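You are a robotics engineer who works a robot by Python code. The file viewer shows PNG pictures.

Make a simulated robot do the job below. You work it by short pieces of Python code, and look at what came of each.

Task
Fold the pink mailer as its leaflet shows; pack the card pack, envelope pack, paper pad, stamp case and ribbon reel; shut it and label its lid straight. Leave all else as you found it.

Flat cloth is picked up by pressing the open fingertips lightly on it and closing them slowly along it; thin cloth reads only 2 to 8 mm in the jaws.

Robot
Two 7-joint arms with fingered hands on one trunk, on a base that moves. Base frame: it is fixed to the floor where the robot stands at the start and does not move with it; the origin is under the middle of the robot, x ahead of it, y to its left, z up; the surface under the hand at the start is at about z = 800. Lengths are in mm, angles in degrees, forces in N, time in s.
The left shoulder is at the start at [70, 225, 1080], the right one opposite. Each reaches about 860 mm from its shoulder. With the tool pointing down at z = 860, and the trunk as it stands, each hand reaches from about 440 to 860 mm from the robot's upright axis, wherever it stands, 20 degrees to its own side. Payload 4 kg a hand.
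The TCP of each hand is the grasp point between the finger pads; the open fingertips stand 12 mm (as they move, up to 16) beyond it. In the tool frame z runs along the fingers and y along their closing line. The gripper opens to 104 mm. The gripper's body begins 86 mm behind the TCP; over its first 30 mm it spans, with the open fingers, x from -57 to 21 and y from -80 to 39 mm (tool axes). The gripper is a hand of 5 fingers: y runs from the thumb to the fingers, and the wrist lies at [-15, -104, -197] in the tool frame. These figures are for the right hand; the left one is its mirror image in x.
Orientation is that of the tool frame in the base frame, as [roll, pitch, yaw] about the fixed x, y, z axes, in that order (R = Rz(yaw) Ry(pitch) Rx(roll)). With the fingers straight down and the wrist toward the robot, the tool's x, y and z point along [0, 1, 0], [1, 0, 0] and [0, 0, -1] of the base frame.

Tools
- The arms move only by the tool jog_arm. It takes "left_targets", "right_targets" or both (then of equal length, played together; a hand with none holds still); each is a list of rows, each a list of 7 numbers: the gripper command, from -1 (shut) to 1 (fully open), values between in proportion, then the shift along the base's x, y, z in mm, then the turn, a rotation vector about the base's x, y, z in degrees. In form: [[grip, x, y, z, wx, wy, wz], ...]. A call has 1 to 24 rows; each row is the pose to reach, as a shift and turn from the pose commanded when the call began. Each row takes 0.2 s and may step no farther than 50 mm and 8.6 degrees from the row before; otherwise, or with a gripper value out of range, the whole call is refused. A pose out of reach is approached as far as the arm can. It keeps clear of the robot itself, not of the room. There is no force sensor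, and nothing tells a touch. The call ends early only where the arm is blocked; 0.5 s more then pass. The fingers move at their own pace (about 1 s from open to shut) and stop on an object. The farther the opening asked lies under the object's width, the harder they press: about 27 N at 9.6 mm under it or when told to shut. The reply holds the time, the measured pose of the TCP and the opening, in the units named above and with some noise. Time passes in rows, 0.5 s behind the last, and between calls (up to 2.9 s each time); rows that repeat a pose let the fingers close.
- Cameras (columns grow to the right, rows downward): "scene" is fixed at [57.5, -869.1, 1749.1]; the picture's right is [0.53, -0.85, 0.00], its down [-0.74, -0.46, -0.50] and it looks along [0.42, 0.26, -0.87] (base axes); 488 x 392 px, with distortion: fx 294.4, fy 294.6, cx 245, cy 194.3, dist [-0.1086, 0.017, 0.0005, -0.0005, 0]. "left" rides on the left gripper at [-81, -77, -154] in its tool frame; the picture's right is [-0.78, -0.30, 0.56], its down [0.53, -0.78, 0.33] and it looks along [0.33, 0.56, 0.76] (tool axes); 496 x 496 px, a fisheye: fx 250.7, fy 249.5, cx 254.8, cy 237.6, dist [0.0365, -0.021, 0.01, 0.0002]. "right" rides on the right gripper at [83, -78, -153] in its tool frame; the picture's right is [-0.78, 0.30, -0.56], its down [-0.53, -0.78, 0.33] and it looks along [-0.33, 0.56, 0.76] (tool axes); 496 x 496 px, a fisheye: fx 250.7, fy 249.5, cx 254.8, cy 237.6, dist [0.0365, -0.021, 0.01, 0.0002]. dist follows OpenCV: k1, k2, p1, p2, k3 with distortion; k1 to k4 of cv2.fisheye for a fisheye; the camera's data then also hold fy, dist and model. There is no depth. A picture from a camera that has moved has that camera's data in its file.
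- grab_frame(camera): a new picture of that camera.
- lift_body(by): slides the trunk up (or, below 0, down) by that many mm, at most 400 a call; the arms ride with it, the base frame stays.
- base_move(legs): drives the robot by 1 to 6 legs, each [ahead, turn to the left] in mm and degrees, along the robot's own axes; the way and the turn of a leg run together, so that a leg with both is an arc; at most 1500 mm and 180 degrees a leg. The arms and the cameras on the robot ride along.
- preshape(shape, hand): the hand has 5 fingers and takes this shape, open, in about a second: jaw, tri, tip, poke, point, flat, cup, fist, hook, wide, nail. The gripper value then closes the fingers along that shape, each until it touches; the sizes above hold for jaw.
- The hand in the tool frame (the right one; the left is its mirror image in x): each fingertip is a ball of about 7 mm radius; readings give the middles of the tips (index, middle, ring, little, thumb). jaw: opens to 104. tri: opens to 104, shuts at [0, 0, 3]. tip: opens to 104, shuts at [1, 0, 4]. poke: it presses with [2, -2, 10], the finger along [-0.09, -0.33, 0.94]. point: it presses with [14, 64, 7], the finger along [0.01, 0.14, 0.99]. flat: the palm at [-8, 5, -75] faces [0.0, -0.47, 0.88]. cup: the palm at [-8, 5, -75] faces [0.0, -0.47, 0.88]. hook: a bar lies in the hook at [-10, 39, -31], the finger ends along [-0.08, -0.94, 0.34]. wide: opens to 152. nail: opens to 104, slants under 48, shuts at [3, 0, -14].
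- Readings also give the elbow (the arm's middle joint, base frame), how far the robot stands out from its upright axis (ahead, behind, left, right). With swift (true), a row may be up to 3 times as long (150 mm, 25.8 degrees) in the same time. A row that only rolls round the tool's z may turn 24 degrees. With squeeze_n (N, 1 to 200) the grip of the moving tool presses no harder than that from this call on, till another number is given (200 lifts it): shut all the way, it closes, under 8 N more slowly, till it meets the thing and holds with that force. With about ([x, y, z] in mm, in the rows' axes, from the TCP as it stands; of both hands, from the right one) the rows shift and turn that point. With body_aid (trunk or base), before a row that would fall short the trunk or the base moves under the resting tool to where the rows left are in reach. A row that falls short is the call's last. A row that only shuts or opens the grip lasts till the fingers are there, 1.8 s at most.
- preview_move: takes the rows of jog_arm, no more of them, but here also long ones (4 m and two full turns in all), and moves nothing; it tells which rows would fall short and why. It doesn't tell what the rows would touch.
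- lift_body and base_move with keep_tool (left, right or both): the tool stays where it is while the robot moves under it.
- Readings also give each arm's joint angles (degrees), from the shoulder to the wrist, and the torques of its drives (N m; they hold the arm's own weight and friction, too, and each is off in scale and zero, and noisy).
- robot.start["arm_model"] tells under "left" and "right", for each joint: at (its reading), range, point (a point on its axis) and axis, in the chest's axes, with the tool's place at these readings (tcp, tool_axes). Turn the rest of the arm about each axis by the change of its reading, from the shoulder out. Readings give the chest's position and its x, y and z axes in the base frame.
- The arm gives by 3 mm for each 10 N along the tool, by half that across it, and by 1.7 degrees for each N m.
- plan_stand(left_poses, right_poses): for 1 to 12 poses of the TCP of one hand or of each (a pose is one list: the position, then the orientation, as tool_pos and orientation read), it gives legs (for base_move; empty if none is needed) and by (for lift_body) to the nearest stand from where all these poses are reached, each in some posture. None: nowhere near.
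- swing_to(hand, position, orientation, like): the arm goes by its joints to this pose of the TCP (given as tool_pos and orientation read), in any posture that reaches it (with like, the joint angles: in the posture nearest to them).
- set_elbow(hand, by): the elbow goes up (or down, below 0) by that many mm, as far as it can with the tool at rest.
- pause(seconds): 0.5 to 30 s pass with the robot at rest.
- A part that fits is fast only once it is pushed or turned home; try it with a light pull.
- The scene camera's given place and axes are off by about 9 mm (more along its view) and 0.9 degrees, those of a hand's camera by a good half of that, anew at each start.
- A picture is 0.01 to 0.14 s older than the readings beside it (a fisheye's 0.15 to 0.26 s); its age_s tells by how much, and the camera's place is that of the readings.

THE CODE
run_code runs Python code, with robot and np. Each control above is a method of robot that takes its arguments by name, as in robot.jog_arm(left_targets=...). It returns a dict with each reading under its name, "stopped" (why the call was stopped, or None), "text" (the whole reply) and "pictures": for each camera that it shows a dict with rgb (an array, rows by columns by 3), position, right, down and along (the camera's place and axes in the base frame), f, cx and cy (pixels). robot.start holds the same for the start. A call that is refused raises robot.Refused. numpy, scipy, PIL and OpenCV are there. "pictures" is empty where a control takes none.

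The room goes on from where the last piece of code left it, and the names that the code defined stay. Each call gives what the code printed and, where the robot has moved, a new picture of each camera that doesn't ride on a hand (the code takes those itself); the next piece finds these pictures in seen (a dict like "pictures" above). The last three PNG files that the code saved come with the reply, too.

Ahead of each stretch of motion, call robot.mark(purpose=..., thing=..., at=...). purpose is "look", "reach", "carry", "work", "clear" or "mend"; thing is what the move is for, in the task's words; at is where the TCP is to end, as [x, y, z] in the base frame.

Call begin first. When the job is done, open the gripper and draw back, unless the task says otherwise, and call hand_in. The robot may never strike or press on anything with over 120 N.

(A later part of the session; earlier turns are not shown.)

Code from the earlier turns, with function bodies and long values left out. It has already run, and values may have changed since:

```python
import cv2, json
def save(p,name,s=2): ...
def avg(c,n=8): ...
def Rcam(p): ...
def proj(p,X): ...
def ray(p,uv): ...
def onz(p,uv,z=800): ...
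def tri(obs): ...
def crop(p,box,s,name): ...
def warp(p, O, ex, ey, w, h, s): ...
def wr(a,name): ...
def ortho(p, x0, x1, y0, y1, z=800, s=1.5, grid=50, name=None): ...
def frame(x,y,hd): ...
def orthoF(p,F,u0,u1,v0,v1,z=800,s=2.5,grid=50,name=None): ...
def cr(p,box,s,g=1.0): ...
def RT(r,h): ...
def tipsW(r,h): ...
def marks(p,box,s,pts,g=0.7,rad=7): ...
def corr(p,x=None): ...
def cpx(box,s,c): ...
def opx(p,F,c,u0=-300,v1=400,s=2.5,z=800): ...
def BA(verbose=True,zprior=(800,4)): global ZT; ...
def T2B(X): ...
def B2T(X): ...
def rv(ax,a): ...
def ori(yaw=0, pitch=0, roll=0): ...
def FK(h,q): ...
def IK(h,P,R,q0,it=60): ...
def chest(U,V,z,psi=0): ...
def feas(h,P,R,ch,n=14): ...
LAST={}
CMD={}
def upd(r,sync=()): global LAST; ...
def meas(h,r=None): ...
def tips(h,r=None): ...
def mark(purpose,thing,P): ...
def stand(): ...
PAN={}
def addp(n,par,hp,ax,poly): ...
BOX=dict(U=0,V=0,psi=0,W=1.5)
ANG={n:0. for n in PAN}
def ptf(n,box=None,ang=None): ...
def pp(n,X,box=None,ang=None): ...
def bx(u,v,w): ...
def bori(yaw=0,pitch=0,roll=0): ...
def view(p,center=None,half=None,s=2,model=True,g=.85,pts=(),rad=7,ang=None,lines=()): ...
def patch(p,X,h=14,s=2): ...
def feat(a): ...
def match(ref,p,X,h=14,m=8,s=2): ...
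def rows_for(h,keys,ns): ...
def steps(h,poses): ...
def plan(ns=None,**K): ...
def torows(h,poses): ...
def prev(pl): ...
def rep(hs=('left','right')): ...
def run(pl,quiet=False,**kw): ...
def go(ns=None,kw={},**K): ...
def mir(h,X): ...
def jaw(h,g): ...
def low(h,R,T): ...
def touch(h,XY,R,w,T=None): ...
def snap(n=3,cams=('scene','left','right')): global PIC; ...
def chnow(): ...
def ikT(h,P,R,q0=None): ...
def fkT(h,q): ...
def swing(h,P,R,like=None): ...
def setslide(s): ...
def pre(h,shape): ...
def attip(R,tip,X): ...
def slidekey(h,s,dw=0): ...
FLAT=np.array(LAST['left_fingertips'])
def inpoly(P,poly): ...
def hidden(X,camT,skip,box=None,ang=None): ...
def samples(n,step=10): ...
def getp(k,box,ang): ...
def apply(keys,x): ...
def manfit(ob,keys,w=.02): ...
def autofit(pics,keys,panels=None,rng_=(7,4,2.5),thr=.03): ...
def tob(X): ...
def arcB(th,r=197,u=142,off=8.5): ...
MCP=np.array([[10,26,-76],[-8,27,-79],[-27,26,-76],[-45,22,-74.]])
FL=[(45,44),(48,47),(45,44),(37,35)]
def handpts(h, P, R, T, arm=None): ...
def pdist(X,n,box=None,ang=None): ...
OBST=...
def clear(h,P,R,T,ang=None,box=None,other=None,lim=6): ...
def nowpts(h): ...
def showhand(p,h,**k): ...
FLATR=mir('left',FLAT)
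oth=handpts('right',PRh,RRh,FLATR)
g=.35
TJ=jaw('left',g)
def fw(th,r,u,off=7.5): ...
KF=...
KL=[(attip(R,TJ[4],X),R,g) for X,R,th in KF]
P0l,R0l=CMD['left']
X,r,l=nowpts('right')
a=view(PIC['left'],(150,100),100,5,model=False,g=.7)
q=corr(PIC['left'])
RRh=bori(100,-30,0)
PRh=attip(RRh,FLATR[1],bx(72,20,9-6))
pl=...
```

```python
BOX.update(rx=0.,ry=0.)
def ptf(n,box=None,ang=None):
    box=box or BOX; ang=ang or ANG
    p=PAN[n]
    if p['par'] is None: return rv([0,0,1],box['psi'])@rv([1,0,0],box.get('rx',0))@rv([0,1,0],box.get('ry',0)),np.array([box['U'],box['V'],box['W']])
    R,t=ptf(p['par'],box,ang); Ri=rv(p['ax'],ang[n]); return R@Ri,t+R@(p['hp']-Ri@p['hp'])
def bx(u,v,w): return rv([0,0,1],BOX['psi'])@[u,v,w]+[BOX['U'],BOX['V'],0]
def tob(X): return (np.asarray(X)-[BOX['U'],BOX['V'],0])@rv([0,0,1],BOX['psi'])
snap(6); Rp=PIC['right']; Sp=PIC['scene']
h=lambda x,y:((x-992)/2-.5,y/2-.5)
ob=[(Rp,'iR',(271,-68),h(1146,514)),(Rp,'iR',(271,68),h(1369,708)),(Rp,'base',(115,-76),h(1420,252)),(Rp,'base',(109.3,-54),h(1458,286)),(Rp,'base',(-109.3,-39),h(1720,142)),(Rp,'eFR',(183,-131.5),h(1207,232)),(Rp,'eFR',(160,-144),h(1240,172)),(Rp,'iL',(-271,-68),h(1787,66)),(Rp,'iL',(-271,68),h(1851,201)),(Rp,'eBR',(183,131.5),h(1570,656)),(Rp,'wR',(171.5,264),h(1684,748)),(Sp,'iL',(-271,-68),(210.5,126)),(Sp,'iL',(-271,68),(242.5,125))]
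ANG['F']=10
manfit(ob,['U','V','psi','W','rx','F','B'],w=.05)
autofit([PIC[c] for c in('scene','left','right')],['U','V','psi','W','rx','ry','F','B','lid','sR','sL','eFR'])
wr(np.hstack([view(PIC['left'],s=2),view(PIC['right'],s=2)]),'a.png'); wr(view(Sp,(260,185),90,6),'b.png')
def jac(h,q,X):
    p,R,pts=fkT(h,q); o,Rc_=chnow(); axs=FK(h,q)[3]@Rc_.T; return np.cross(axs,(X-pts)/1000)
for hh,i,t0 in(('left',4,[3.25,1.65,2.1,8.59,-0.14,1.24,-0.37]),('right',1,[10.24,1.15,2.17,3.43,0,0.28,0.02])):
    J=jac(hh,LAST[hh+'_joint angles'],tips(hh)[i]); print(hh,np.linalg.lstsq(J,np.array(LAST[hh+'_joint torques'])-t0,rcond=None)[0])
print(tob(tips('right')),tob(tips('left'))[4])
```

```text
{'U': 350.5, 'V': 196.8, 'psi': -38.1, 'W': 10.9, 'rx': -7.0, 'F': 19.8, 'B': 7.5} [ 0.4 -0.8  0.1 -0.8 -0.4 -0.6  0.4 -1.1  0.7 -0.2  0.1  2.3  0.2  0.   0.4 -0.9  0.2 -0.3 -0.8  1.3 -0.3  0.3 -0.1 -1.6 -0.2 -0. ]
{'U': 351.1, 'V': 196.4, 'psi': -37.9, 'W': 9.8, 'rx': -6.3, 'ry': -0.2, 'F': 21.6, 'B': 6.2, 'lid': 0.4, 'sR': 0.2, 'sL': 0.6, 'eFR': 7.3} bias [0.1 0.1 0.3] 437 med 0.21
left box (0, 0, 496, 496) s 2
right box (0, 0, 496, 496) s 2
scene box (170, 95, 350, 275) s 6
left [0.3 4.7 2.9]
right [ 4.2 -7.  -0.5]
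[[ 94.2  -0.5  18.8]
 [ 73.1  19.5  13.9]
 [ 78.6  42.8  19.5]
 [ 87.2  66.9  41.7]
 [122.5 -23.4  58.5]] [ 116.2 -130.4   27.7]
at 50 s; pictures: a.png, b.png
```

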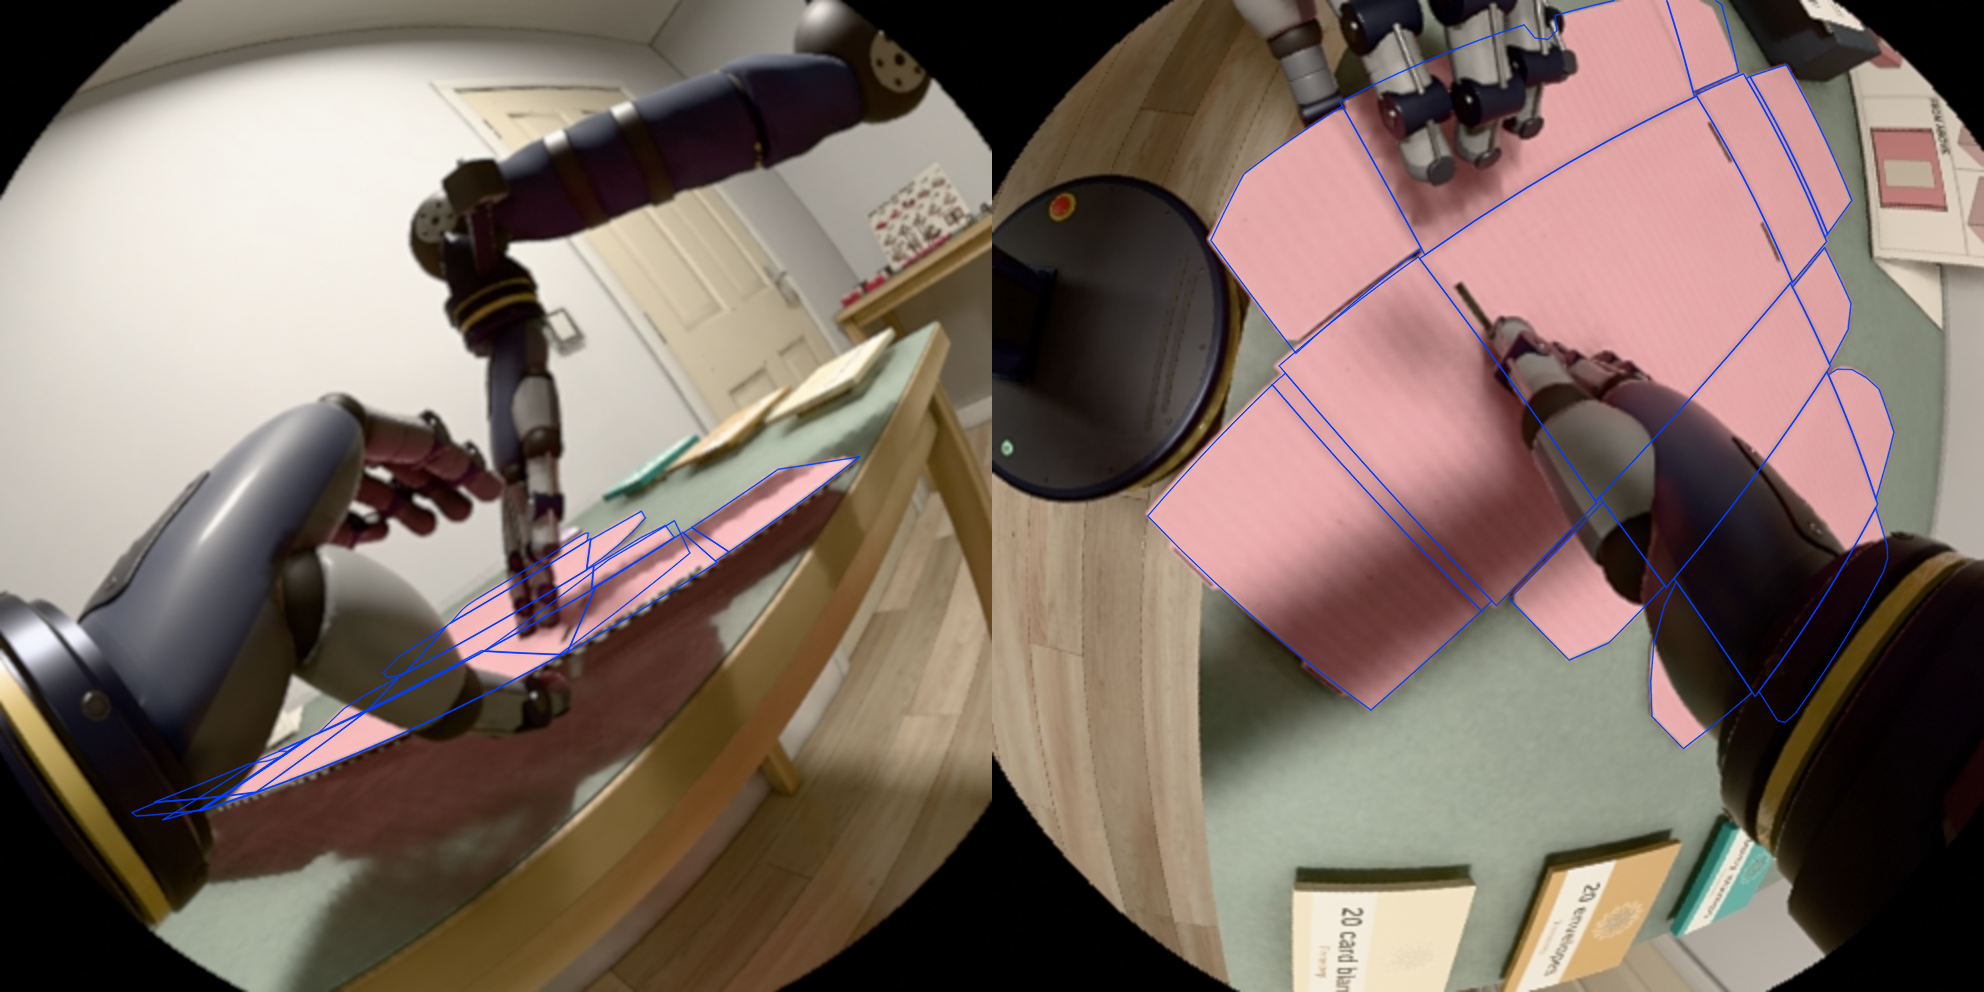

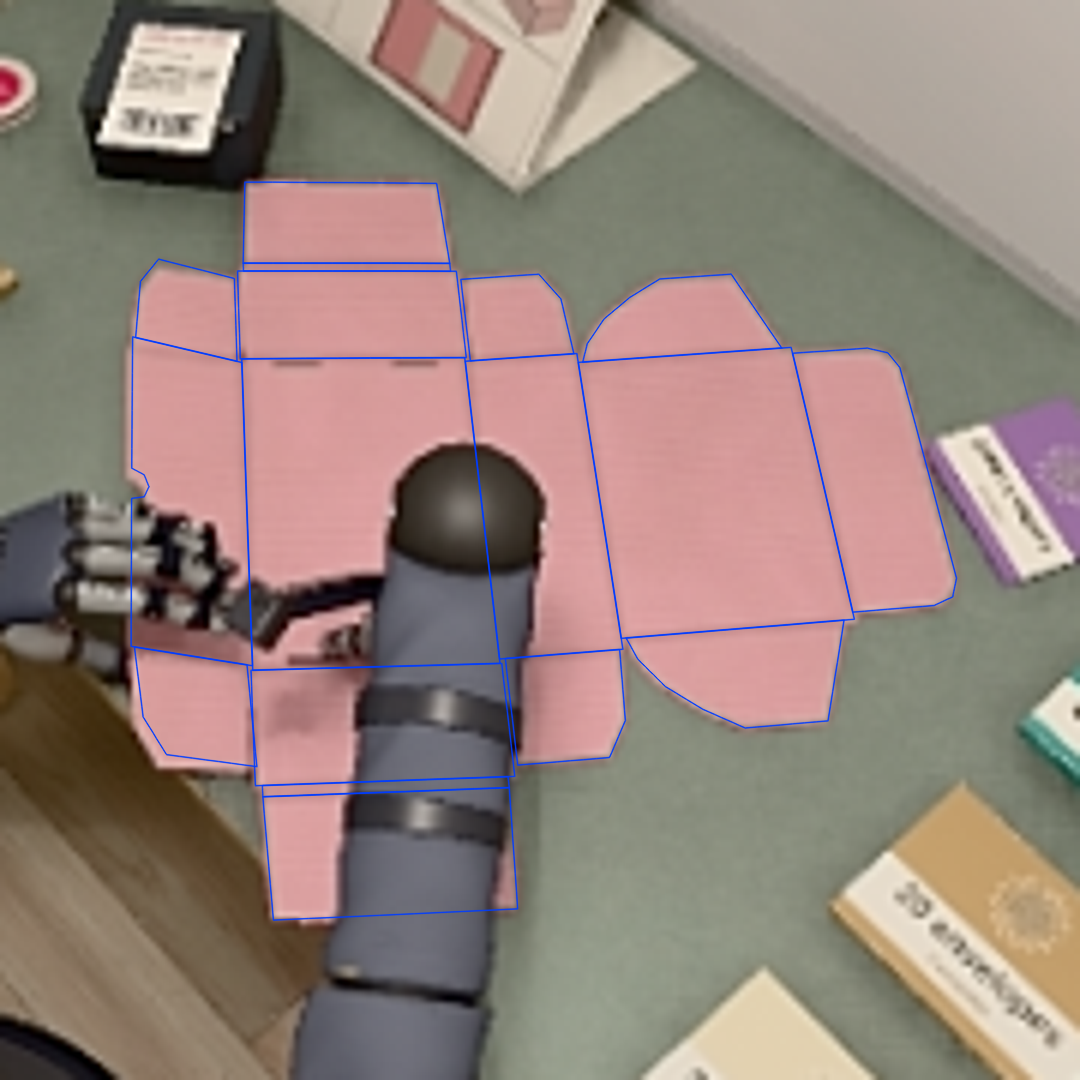

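```python
FLATR=np.array(LAST['right_fingertips']); print(FLATR)
FLATR=mir('left',FLAT)
RRh=bori(140,-30,0)
mark('mend','pink mailer',attip(RRh,FLATR[1],bx(68,-25,0)))
P,R=CMD['right']
pl=plan([3,4],right=[(P+[0,0,27],R,1),(attip(RRh,FLATR[1],bx(68,-25,45)),RRh,1)])
print([clear('right',p,r_,FLATR,other=nowpts('left')) for p,r_,g_ in pl['right']][2:])
r=prev(pl)
if 'short' not in r['text']:
    run(pl); snap(6)
    BOX.update(W=20,rx=-5);ANG.update(F=6,B=0,eFR=0,sR=0,sL=0)
    autofit([PIC[c] for c in('scene','left','right')],['U','V','psi','W','rx','ry','F','B','lid','sR','sL','eFR'],rng_=(14,9,6,4,2.5))
    wr(np.hstack([view(PIC['left'],s=2),view(PIC['right'],s=2)]),'a.png')
```

```text
[[ 12.2  94.1 -21.4]
 [-12.4 110.1 -24. ]
 [-33.7  97.8 -23.6]
 [-55.1  74.9 -36.3]
 [ 40.9  56.2 -46.8]]
[{'hands': (48, 'th')}, {'hands': (46, 'th')}, {'hands': (42, 'th')}, {'hands': (38, 'th')}, {'hands': (36, 'th')}, {'hands': (36, 'th')}, {'hands': (36, 'th')}]
9 rows: every row is in reach
right fingertips at the last pose, as now bent (base frame): [[440.0, -538.0, 852.0], [466.0, -525.0, 847.0], [485.0, -535.0, 853.0], [506.0, -550.0, 875.0], [410.0, -556.0, 894.0]]
left P [378.6  39.7  66.5] err [-0.1 -0.6  0.6] [ 0.1 -0.  -0. ] gap 71.3 q [  1.  34. -49. 104.  28.  16.  -6.] tq [4.19, 1.95, 2.06, 8.65, -0.18, 1.46, -0.33] elb [ -12. -309.  167.]
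right P [491.2 147.5  80.6] err [-0.9  1.  -0.4] [-0.3 -0.1 -0.2] gap 0.0 q [  46.   16.  -47.   82.   49. -101.  -57.] tq [14.72, 0.35, 4.5, 4.91, 0.24, 0.13, -0.09] elb [677. -69. 238.]
{'U': 356.7, 'V': 201.1, 'psi': -38.3, 'W': 25.0, 'rx': -11.6, 'ry': -1.0, 'F': -10.0, 'B': 6.0, 'lid': 6.0, 'sR': -1.6, 'sL': -1.7, 'eFR': -1.1} bias [0.1 0.8 0.2] 481 med 0.29
left box (0, 0, 496, 496) s 2
right box (0, 0, 496, 496) s 2
at 52 s; pictures: scene, a.png
```

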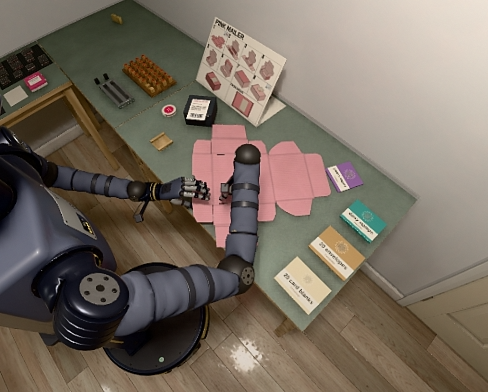

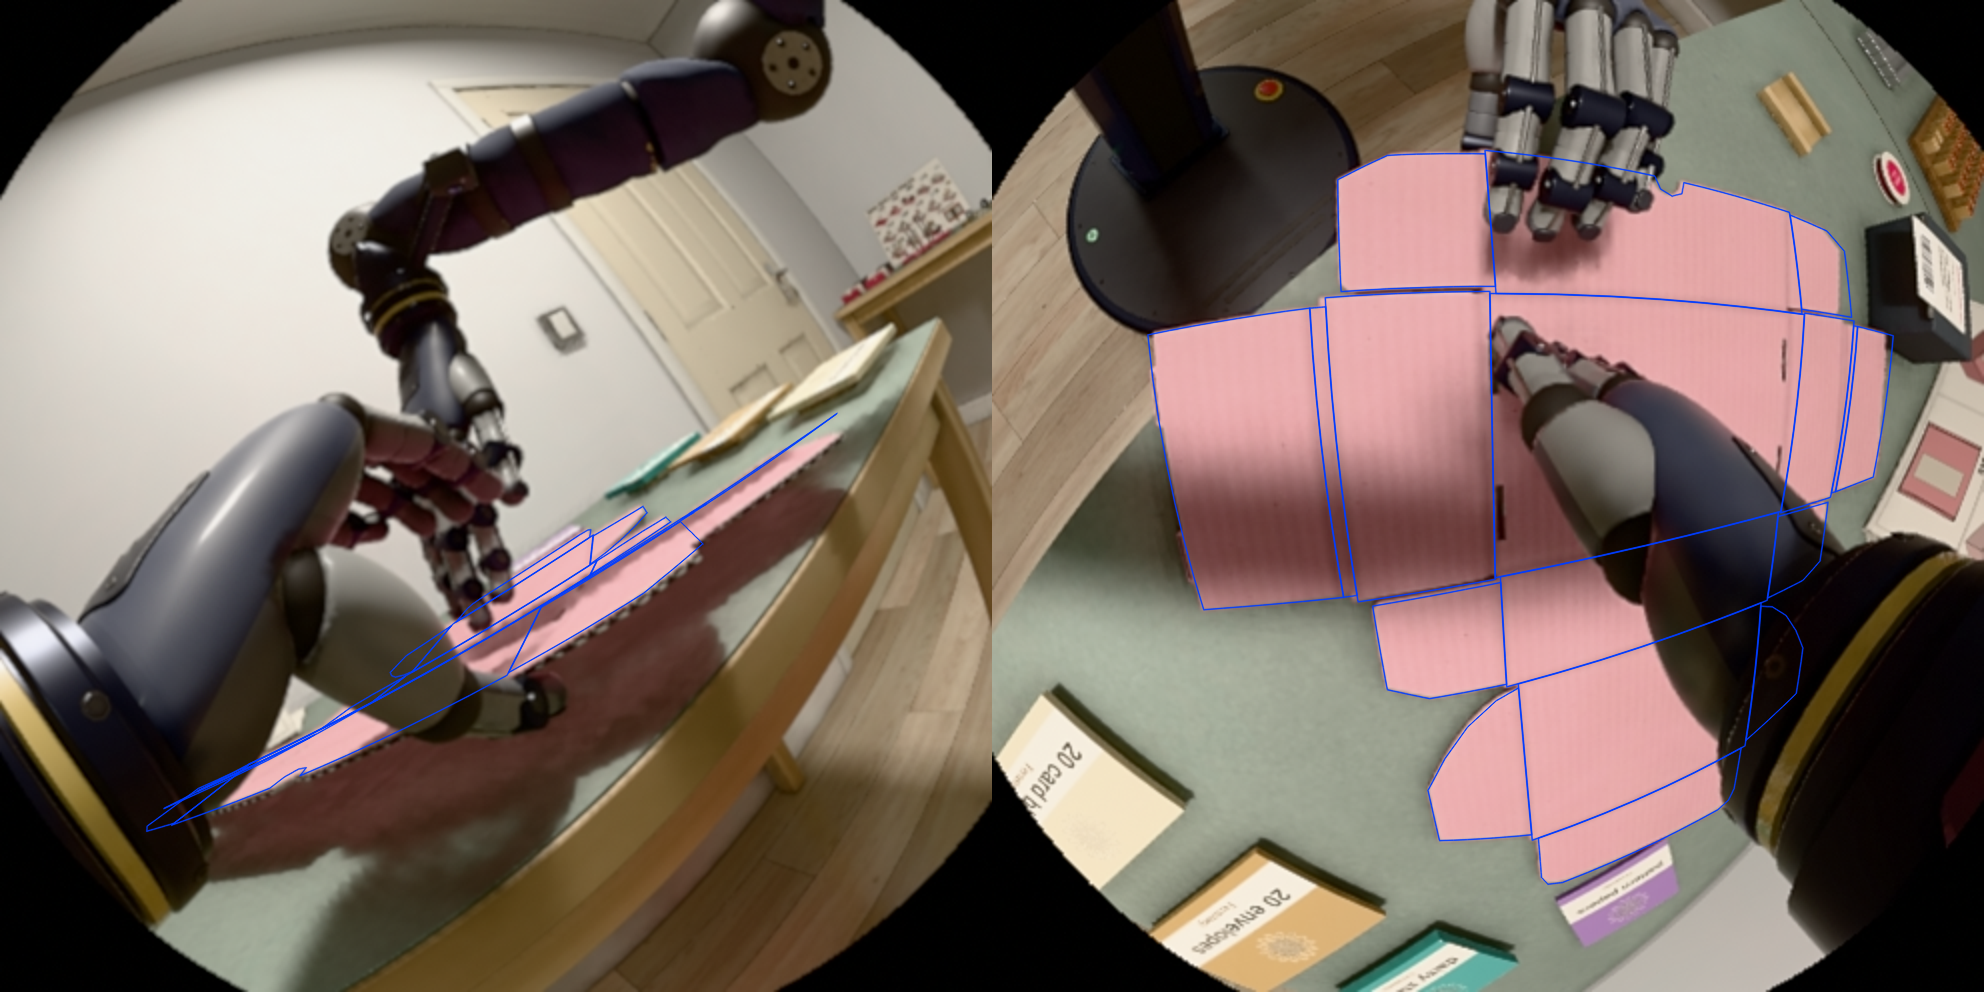

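```python
Rp=PIC['right']; Lp=PIC['left']
hr=lambda x,y:((x-992)/2-.5,y/2-.5); hl=lambda x,y:(x/2-.5,y/2-.5)
ob=[(Rp,'iR',(271,-68),hr(1152,334)),(Rp,'iR',(271,68),hr(1203,608)),(Rp,'base',(115,76),hr(1497,577)),(Rp,'eFR',(183,-131.5),hr(1337,178)),(Rp,'eFR',(160,-144),hr(1386,153)),(Rp,'iL',(-271,-68),hr(1888,335)),(Rp,'eBR',(183,131.5),hr(1387,688)),(Rp,'wR',(171.5,264),hr(1439,839)),(Rp,'lid',(105,293.5),hr(1532,840)),(Rp,'F',(-11,-149),hr(1683,181)),
(Lp,'iR',(271,-68),hl(838,439)),(Lp,'eFR',(183,-131.5),hl(702,547)),(Lp,'F',(11,-149),hl(305,775)),(Lp,'wR',(171.5,264),hl(640,510))]
manfit(ob,['U','V','psi','W','rx','ry','F','B','lid','sR'],w=.08)
print([(n,pp(n,X).round(1)) for n,X in(('base',(0,-74)),('base',(0,74)),('lid',(0,149)),('lid',(0,293)),('tuck',(0,363)),('F',(112,-149)))],tob(tips('left'))[4])
wr(np.hstack([view(PIC['left'],(290,300),140,7)]),'a.png')
```

```text
{'U': 356.2, 'V': 201.3, 'psi': -38.2, 'W': 21.3, 'rx': -9.7, 'ry': -1.3, 'F': -3.9, 'B': 2.2, 'lid': 8.6, 'sR': -3.2} [ 1.6  1.1  1.8 -0.9 -0.2  1.9  0.5  1.   0.9  1.  -0.7  0.   0.4 -0.1  0.5  0.   0.2 -0.7  0.1  0.6  4.1 -4.   0.6 -0.1 -2.7  0.9  1.3 -1.4]
[('base', array([311.1, 143.9,  33.8])), ('base', array([401.3, 258.6,   8.9])), ('lid', array([447.3, 317.1,  -0.9])), ('lid', array([535.8, 430.6,   1.9])), ('tuck', array([578.8, 485.8,   3.3])), ('F', array([353.4,  16.3,  43.9]))] [ 113.8 -133.8   28.9]
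left box (150, 160, 430, 440) s 7
at 52 s; pictures: a.png
```

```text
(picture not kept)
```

```python
BOX.update(U=355,V=200,psi=-38.2,W=1.0,rx=0,ry=0)
for n in ANG: ANG[n]=0.
RRh=bori(158,-30,0); PRh=attip(RRh,FLATR[1],bx(68,-25,9-12))
oth=handpts('right',PRh+[0,0,7],RRh,FLATR)
TJ=np.array(LAST['left_fingertips'])
KF=[(fw(34,64,80),bori(-8,58),34),(fw(45,60,30),bori(-4,50),45),(fw(62,58,-12),bori(0,38),62),(fw(90,58,-22),bori(0,18),90),(fw(106,58,-22),bori(0,12),106),(fw(120,58,-22),bori(0,10),120)]
for X,R,th in KF:
    print(th,clear('left',attip(R,TJ[4],X),R,TJ,dict(ANG,F=th),other=oth),clear('right',PRh+[0,0,12],RRh,FLATR,dict(ANG,F=th)))
KL=[(attip(R,TJ[4],X),R,g) for X,R,th in KF]
pl=plan([3,4],right=[(PRh+[0,0,26],RRh,1),(PRh,RRh,1)]); r=prev(pl)
assert 'short' not in r['text']
mark('work','pink mailer',PRh)
run(pl); print(tob(tips('right')),tob(tips('left'))[4])
snap(); ANG['F']=32; autofit([PIC[c] for c in('scene','left','right')],['U','V','psi','W','rx','F'],rng_=(9,6,4,2.5))
wr(np.hstack([view(PIC['left'],s=2),view(PIC['right'],s=2)]),'a.png')
```

```text
34 {'F:th': -0.3, 'hands': (64, 'f0')} {'base:f1': 0.2, 'table:f1': 2.0}
45 {'F:th': -0.2, 'hands': (67, 'f0')} {'base:f1': 0.2, 'table:f1': 2.0}
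62 {'F:th': -0.2, 'hands': (57, 'f0')} {'base:f1': 0.2, 'table:f1': 2.0}
90 {'F:th': -0.2, 'hands': (41, 'f0')} {'base:f1': 0.2, 'table:f1': 2.0}
106 {'F:th': -0.3, 'hands': (39, 'f0')} {'base:f1': 0.2, 'table:f1': 2.0}
120 {'F:th': -0.3, 'hands': (42, 'f0')} {'base:f1': 0.2, 'table:f1': 2.0}
7 rows: every row is in reach
right fingertips at the last pose, as now bent (base frame): [[447.0, -548.0, 805.0], [465.0, -534.0, 796.0], [489.0, -532.0, 805.0], [513.0, -540.0, 827.0], [423.0, -575.0, 846.0]]
left P [378.7  40.3  65.7] err [-0.  -0.1 -0.2] [ 0.3 -0.   0.2] gap 72.7 q [  1.  34. -50. 103.  28.  16.  -6.] tq [5.51, -0.15, 2.99, 11.57, -0.12, 2.31, -0.24] elb [ -14. -308.  167.]
right P [486.4 182.1  39.2] err [-1.   1.5  6.2] [-0.4  1.9  0.3] gap 0.0 q [ 49.  13. -51.  67.  52. -93. -81.] tq [10.31, -0.46, 1.37, 2.2, -0.31, 0.4, 0.03] elb [662. -54. 248.]
[[ 90.3 -23.7  13.4]
 [ 66.1 -28.4   7.6]
 [ 46.7 -10.8  14.3]
 [ 32.3  10.3  36.5]
 [126.  -14.6  53.6]] [ 113.2 -133.2   25.6]
{'U': 353.6, 'V': 199.3, 'psi': -38.7, 'W': 1.3, 'rx': 0.2, 'F': 25.2} bias [-0.   0.2  0.3] 434 med 0.26
left box (0, 0, 496, 496) s 2
right box (0, 0, 496, 496) s 2
at 54 s; pictures: scene, a.png
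```

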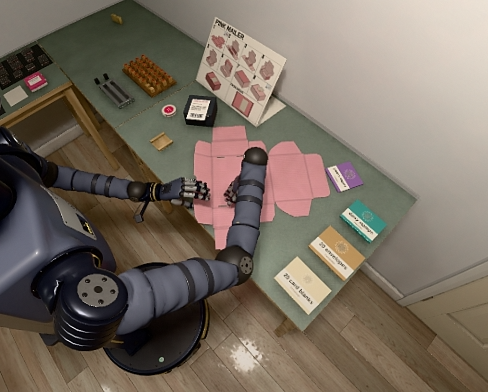

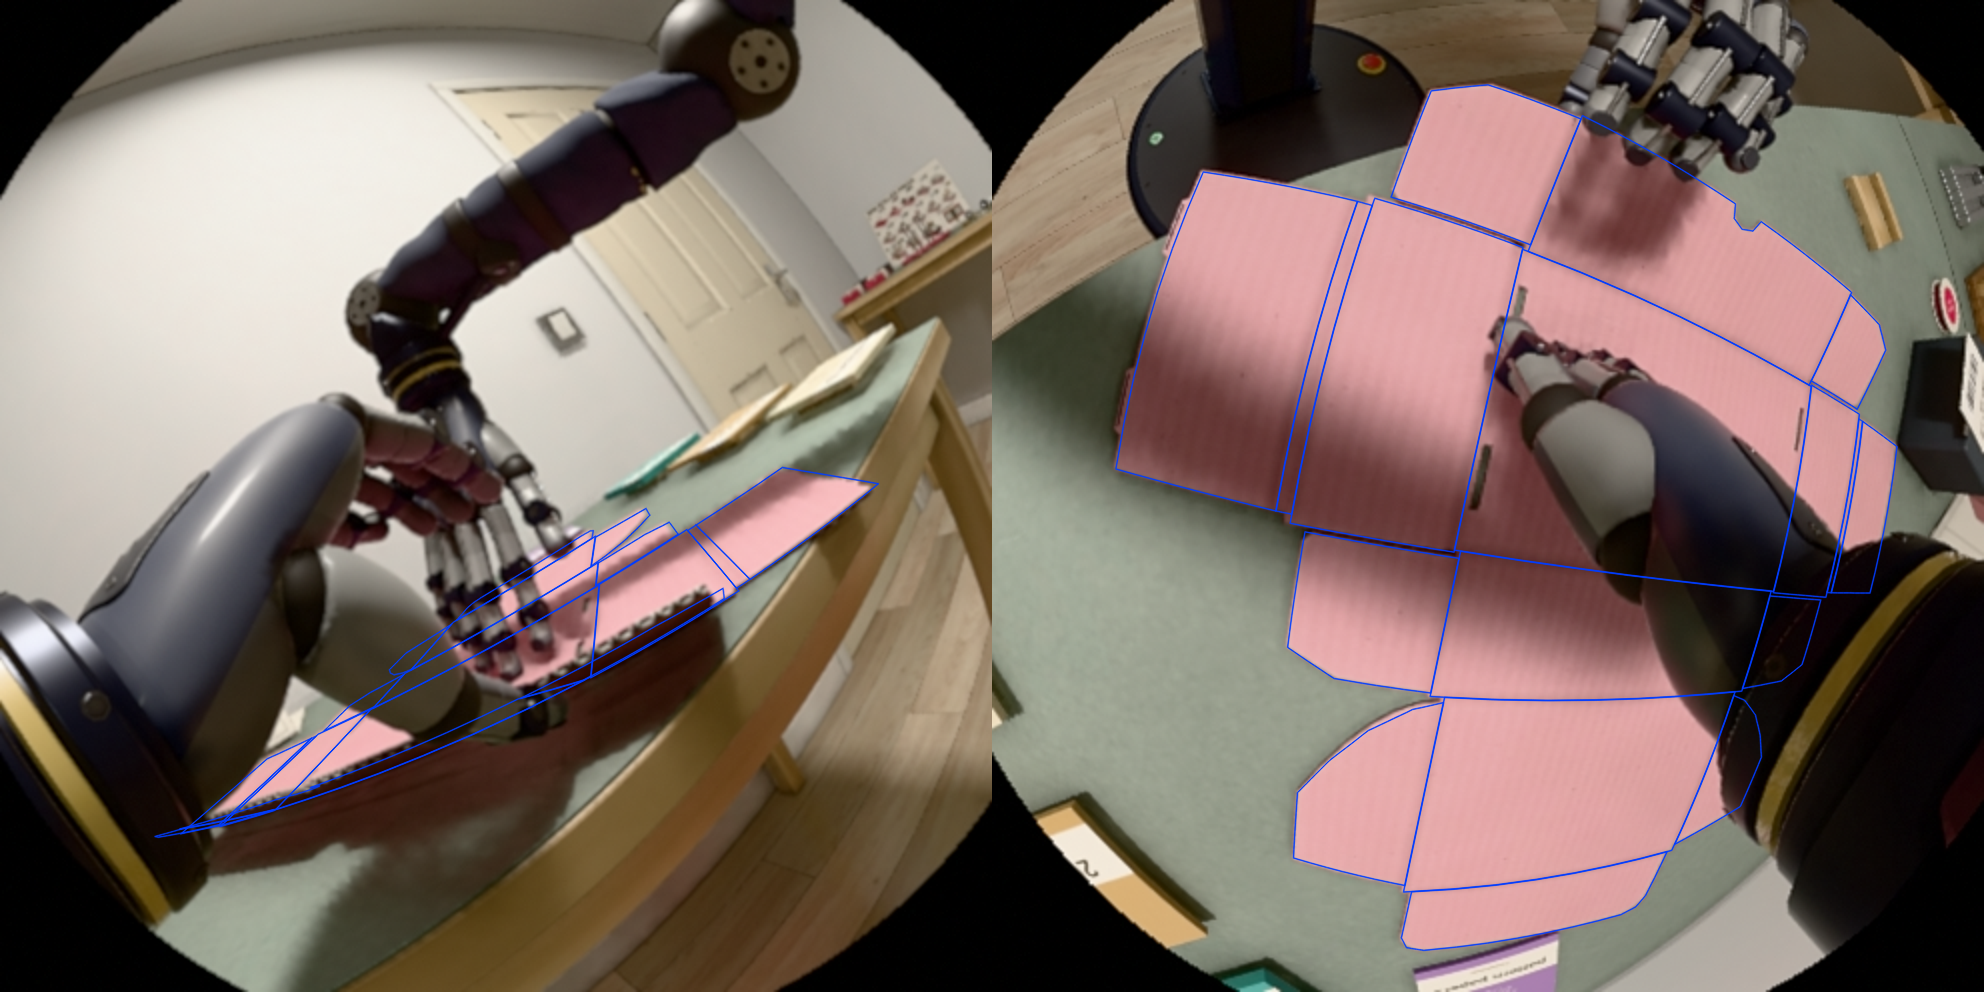

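```python
BOX.update(U=353.6,V=199.3,psi=-38.7,W=1.0,rx=0,ry=0)
KF=[(fw(34,64,80),bori(-8,58),34),(fw(45,60,30),bori(-4,50),45),(fw(62,58,-12),bori(0,38),62),(fw(90,58,-22),bori(0,18),90),(fw(106,58,-22),bori(0,12),106),(fw(120,58,-22),bori(0,10),120)]
KL=[(attip(R,TJ[4],X),R,g) for X,R,th in KF]
mark('work','pink mailer',KL[-1][0])
go([3,3,3,4],left=KL[:4]); print(tob(tips('right'))[1],tob(tips('left'))[4],LAST['left_fingertips'][4])
snap(); ANG['F']=88; autofit([PIC[c] for c in('scene','left','right')],['U','V','psi','F'],rng_=(9,6,4,2.5))
wr(np.hstack([view(PIC['left'],s=2),view(PIC['right'],s=2)]),'a.png')
```

```text
left P [310.1 179.5  75.5] err [-0.7 -0.9  0.5] [ 0.  -0.1  0.1] gap 71.4 q [ 27.  29. -43. 100.  36. -45.   4.] tq [12.43, 0.35, 4.9, 7.7, -0.54, 1.84, -0.43] elb [   5. -178.  196.]
right P [482.4 183.7  40.6] err [-4.9  3.1  7.6] [ 0.2  2.7 -1.1] gap 0.0 q [ 49.  13. -50.  68.  52. -93. -80.] tq [8.68, 1.72, -0.55, 1.39, -0.51, -1.84, -0.38] elb [662. -58. 251.]
[ 60.5 -20.8   8.2] [-21.  -82.8  59.8] [-0.4, -43.1, 2.4]
{'U': 355.3, 'V': 215.5, 'psi': -44.8, 'F': 76.3} bias [0.  0.3 1.2] 403 med 0.21
left box (0, 0, 496, 496) s 2
right box (0, 0, 496, 496) s 2
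at 57 s; pictures: scene, a.png
```

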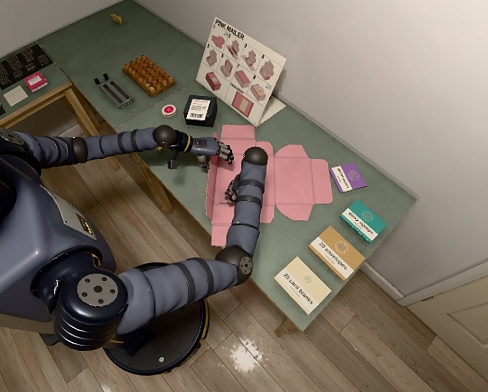

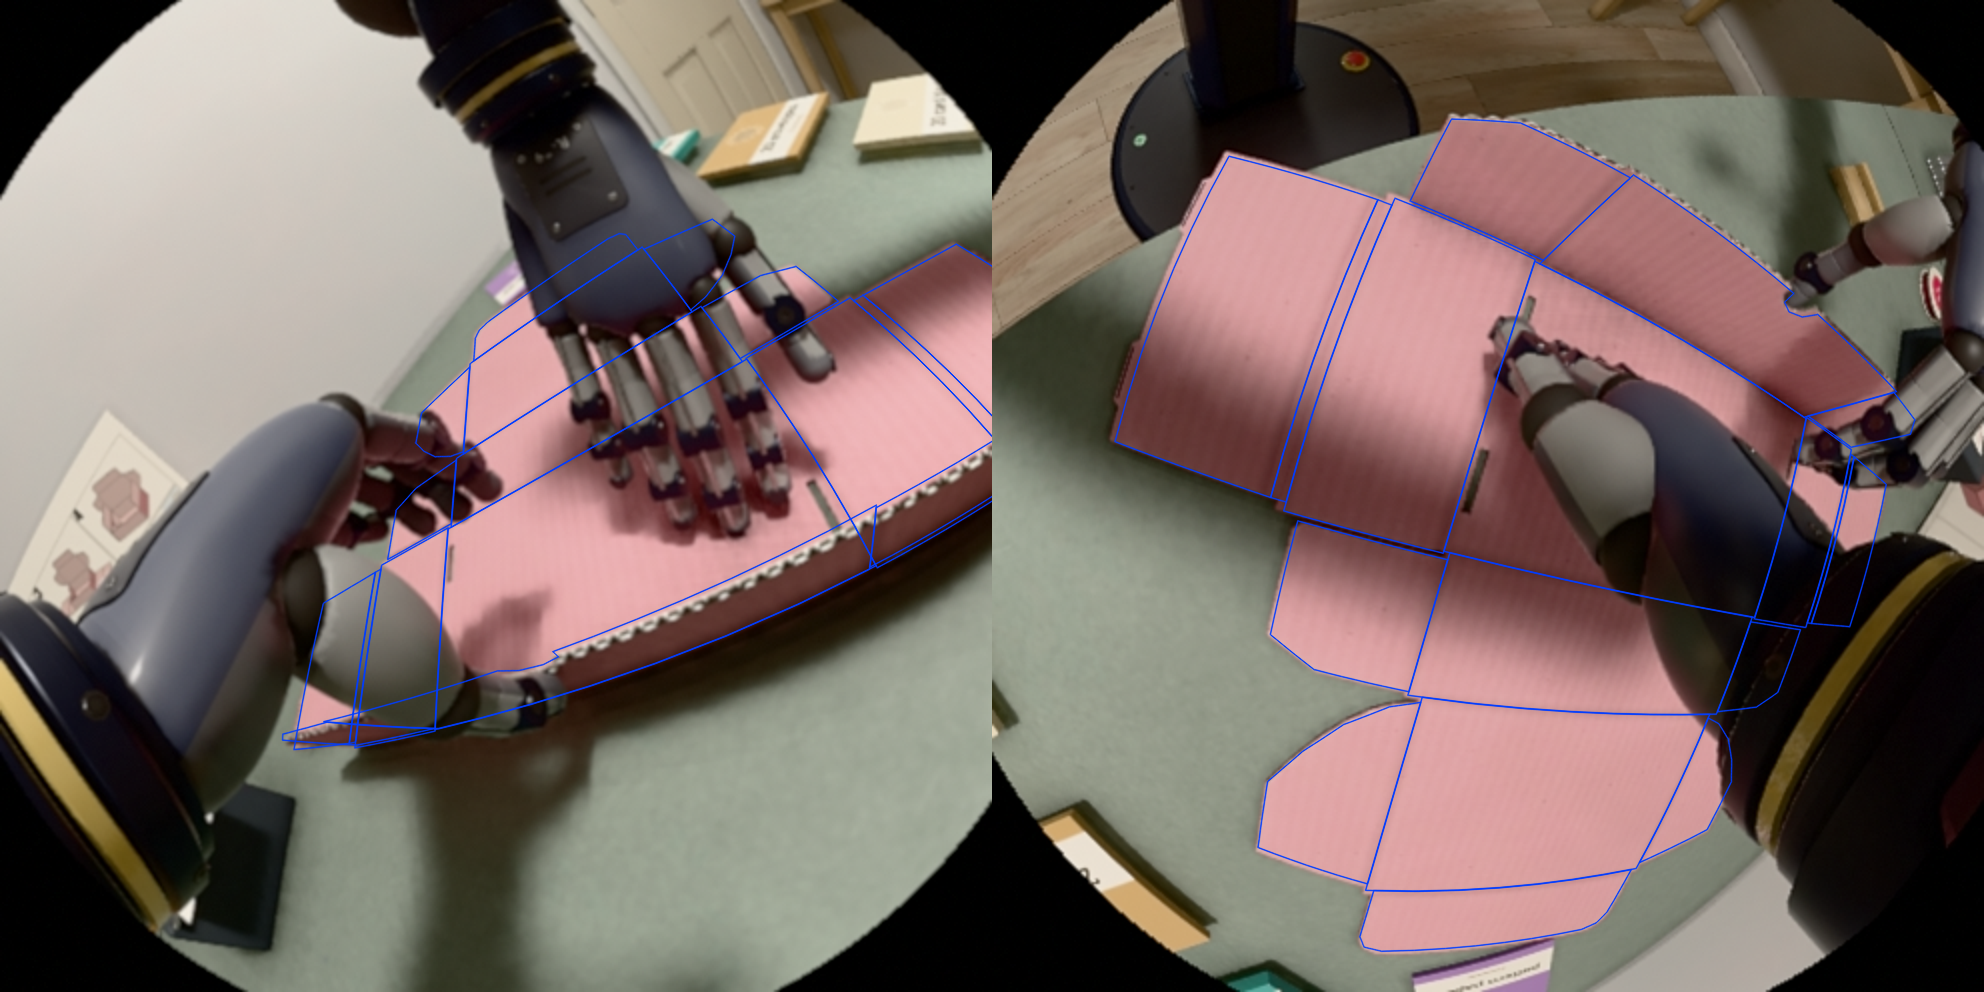

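```python
print(tob(tips('left'))[4],tob(tips('right'))[1])
u0=tob(tips('left'))[4][0]
g2=-.05; TJ2=jaw('left',g2)+(TJ-jaw('left',g))
KF=[(fw(92,55,u0),bori(0,16),92),(fw(107,54,u0),bori(0,14),107),(fw(121,54,u0),bori(0,12),121)]
for X,R,th in KF:
    print(th,clear('left',attip(R,TJ2[4],X),R,TJ2,dict(ANG,F=th),other=nowpts('right')),clear('right',*meas('right'),np.array(LAST['right_fingertips']),dict(ANG,F=th)))
KL=[(attip(R,TJ2[4],X),R,g2) for X,R,th in KF]
mark('work','pink mailer',KL[-1][0])
go([4,2,3],left=KL); print(tob(tips('right'))[1],tob(tips('left'))[4],LAST['left_fingertips'][4])
snap(); ANG['F']=118; autofit([PIC[c] for c in('scene','left','right')],['U','V','psi','F'],rng_=(9,6,4,2.5))
wr(np.hstack([view(PIC['left'],s=2),view(PIC['right'],s=2)]),'a.png')
```

```text
[ -1.9 -97.3  59.8] [ 72.6 -27.    8.2]
92 {'F:th': -0.3, 'hands': (25, 'f0')} {'base:f1': -0.6, 'table:f1': 1.2}
107 {'F:th': -0.2, 'hands': (20, 'f0')} {'base:f1': -0.6, 'table:f1': 1.2}
121 {'F:th': -0.3, 'hands': (20, 'f0')} {'base:f1': -0.6, 'table:f1': 1.2}
left P [338.2 199.6  61.2] err [-1.2 -1.9  0.3] [-0.1  0.3 -0.1] gap 49.8 q [ 36.  24. -48.  88.  45. -48.  -5.] tq [14.03, -2.91, 4.76, 8.47, -0.01, 1.9, -0.25] elb [  35. -132.  208.]
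right P [482.5 183.3  40.5] err [-4.8  2.8  7.5] [ 0.1  2.3 -0.8] gap 0.0 q [ 49.  13. -50.  68.  52. -93. -80.] tq [9.05, 0.91, -0.33, 1.82, -0.53, -1.45, -0.32] elb [662. -58. 251.]
[ 73.4 -28.9   7.6] [ -0.9 -56.1  51.2] [-0.2, -34.1, 3.1]
{'U': 355.7, 'V': 214.7, 'psi': -44.8, 'F': 117.1} bias [ 0.1 -0.1  1.2] 506 med 0.26
left box (0, 0, 496, 496) s 2
right box (0, 0, 496, 496) s 2
at 60 s; pictures: scene, a.png
```

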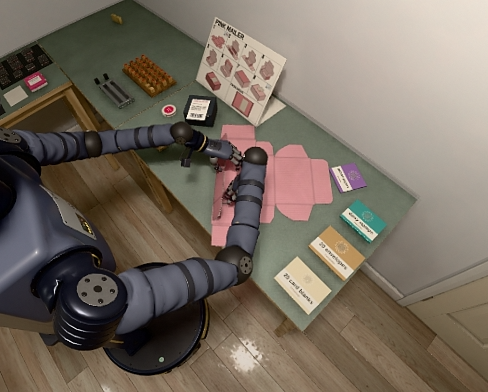

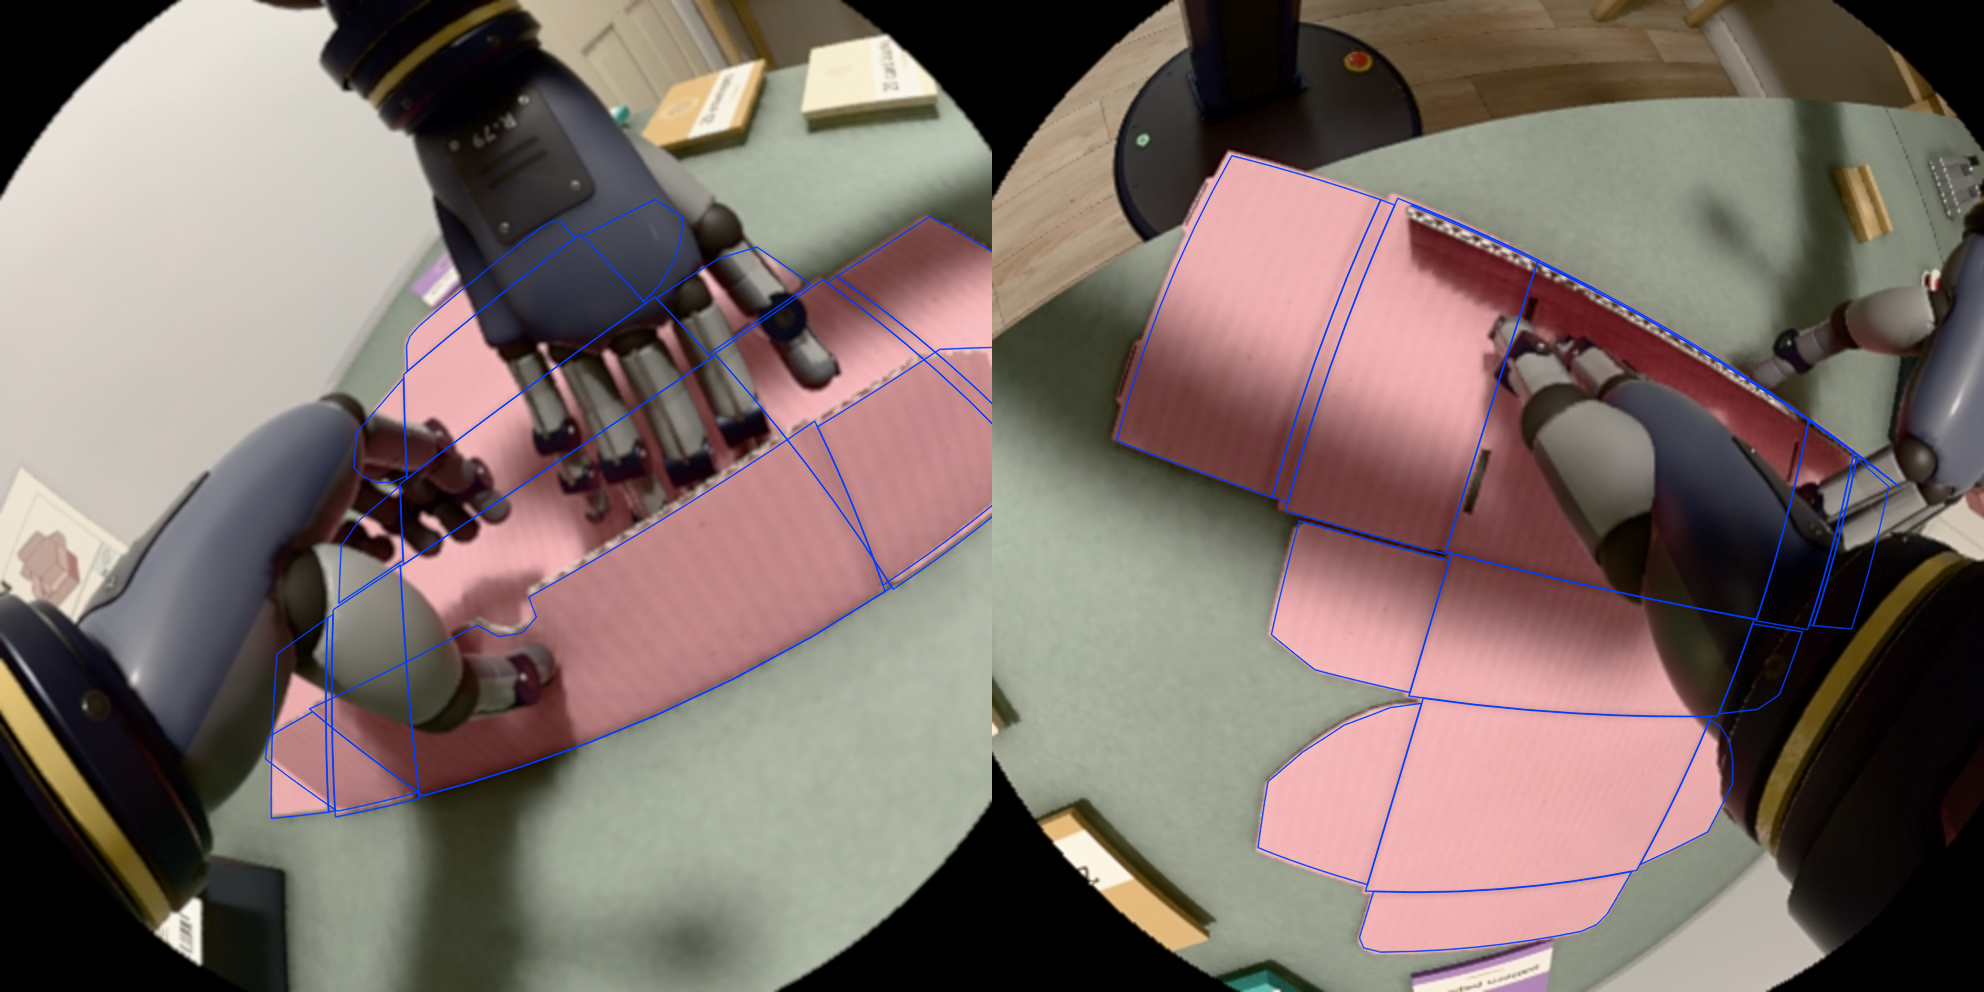

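```python
R=bori(0,16); mark('work','pink mailer',attip(R,TJ2[4],fw(72,54,u0)))
go([3,3],left=[(attip(R,TJ2[4],fw(t,54,u0)),R,g2) for t in(97,72)]); print(tob(tips('left'))[4],LAST['left_fingertips'][4])
snap(); ANG['F']=80; autofit([PIC[c] for c in('scene','left','right')],['U','V','psi','F'],rng_=(14,9,6,4,2.5))
wr(np.hstack([view(PIC['left'],s=2),view(PIC['right'],s=2)]),'a.png')
```

```text
left P [307.2 167.6  62.3] err [-0.1 -0.5  0.3] [ 0.2 -0.1 -0.1] gap 49.2 q [ 29.  32. -46.  98.  46. -43.  -5.] tq [11.41, 1.33, 4.49, 7.5, -0.17, 1.28, -0.37] elb [  -8. -170.  205.]
right P [483.9 183.7  39.8] err [-3.5  3.1  6.8] [-0.   2.3 -0.7] gap 0.0 q [ 49.  13. -50.  68.  52. -93. -80.] tq [9.3, 0.96, 0.04, 1.84, -0.4, -1.21, -0.28] elb [662. -58. 251.]
[ -1.6 -97.8  50.4] [0.3, -32.4, 3.0]
{'U': 356.3, 'V': 214.3, 'psi': -44.8, 'F': 73.8} bias [0.1 0.7 0.4] 414 med 0.17
left box (0, 0, 496, 496) s 2
right box (0, 0, 496, 496) s 2
at 62 s; pictures: scene, a.png
```

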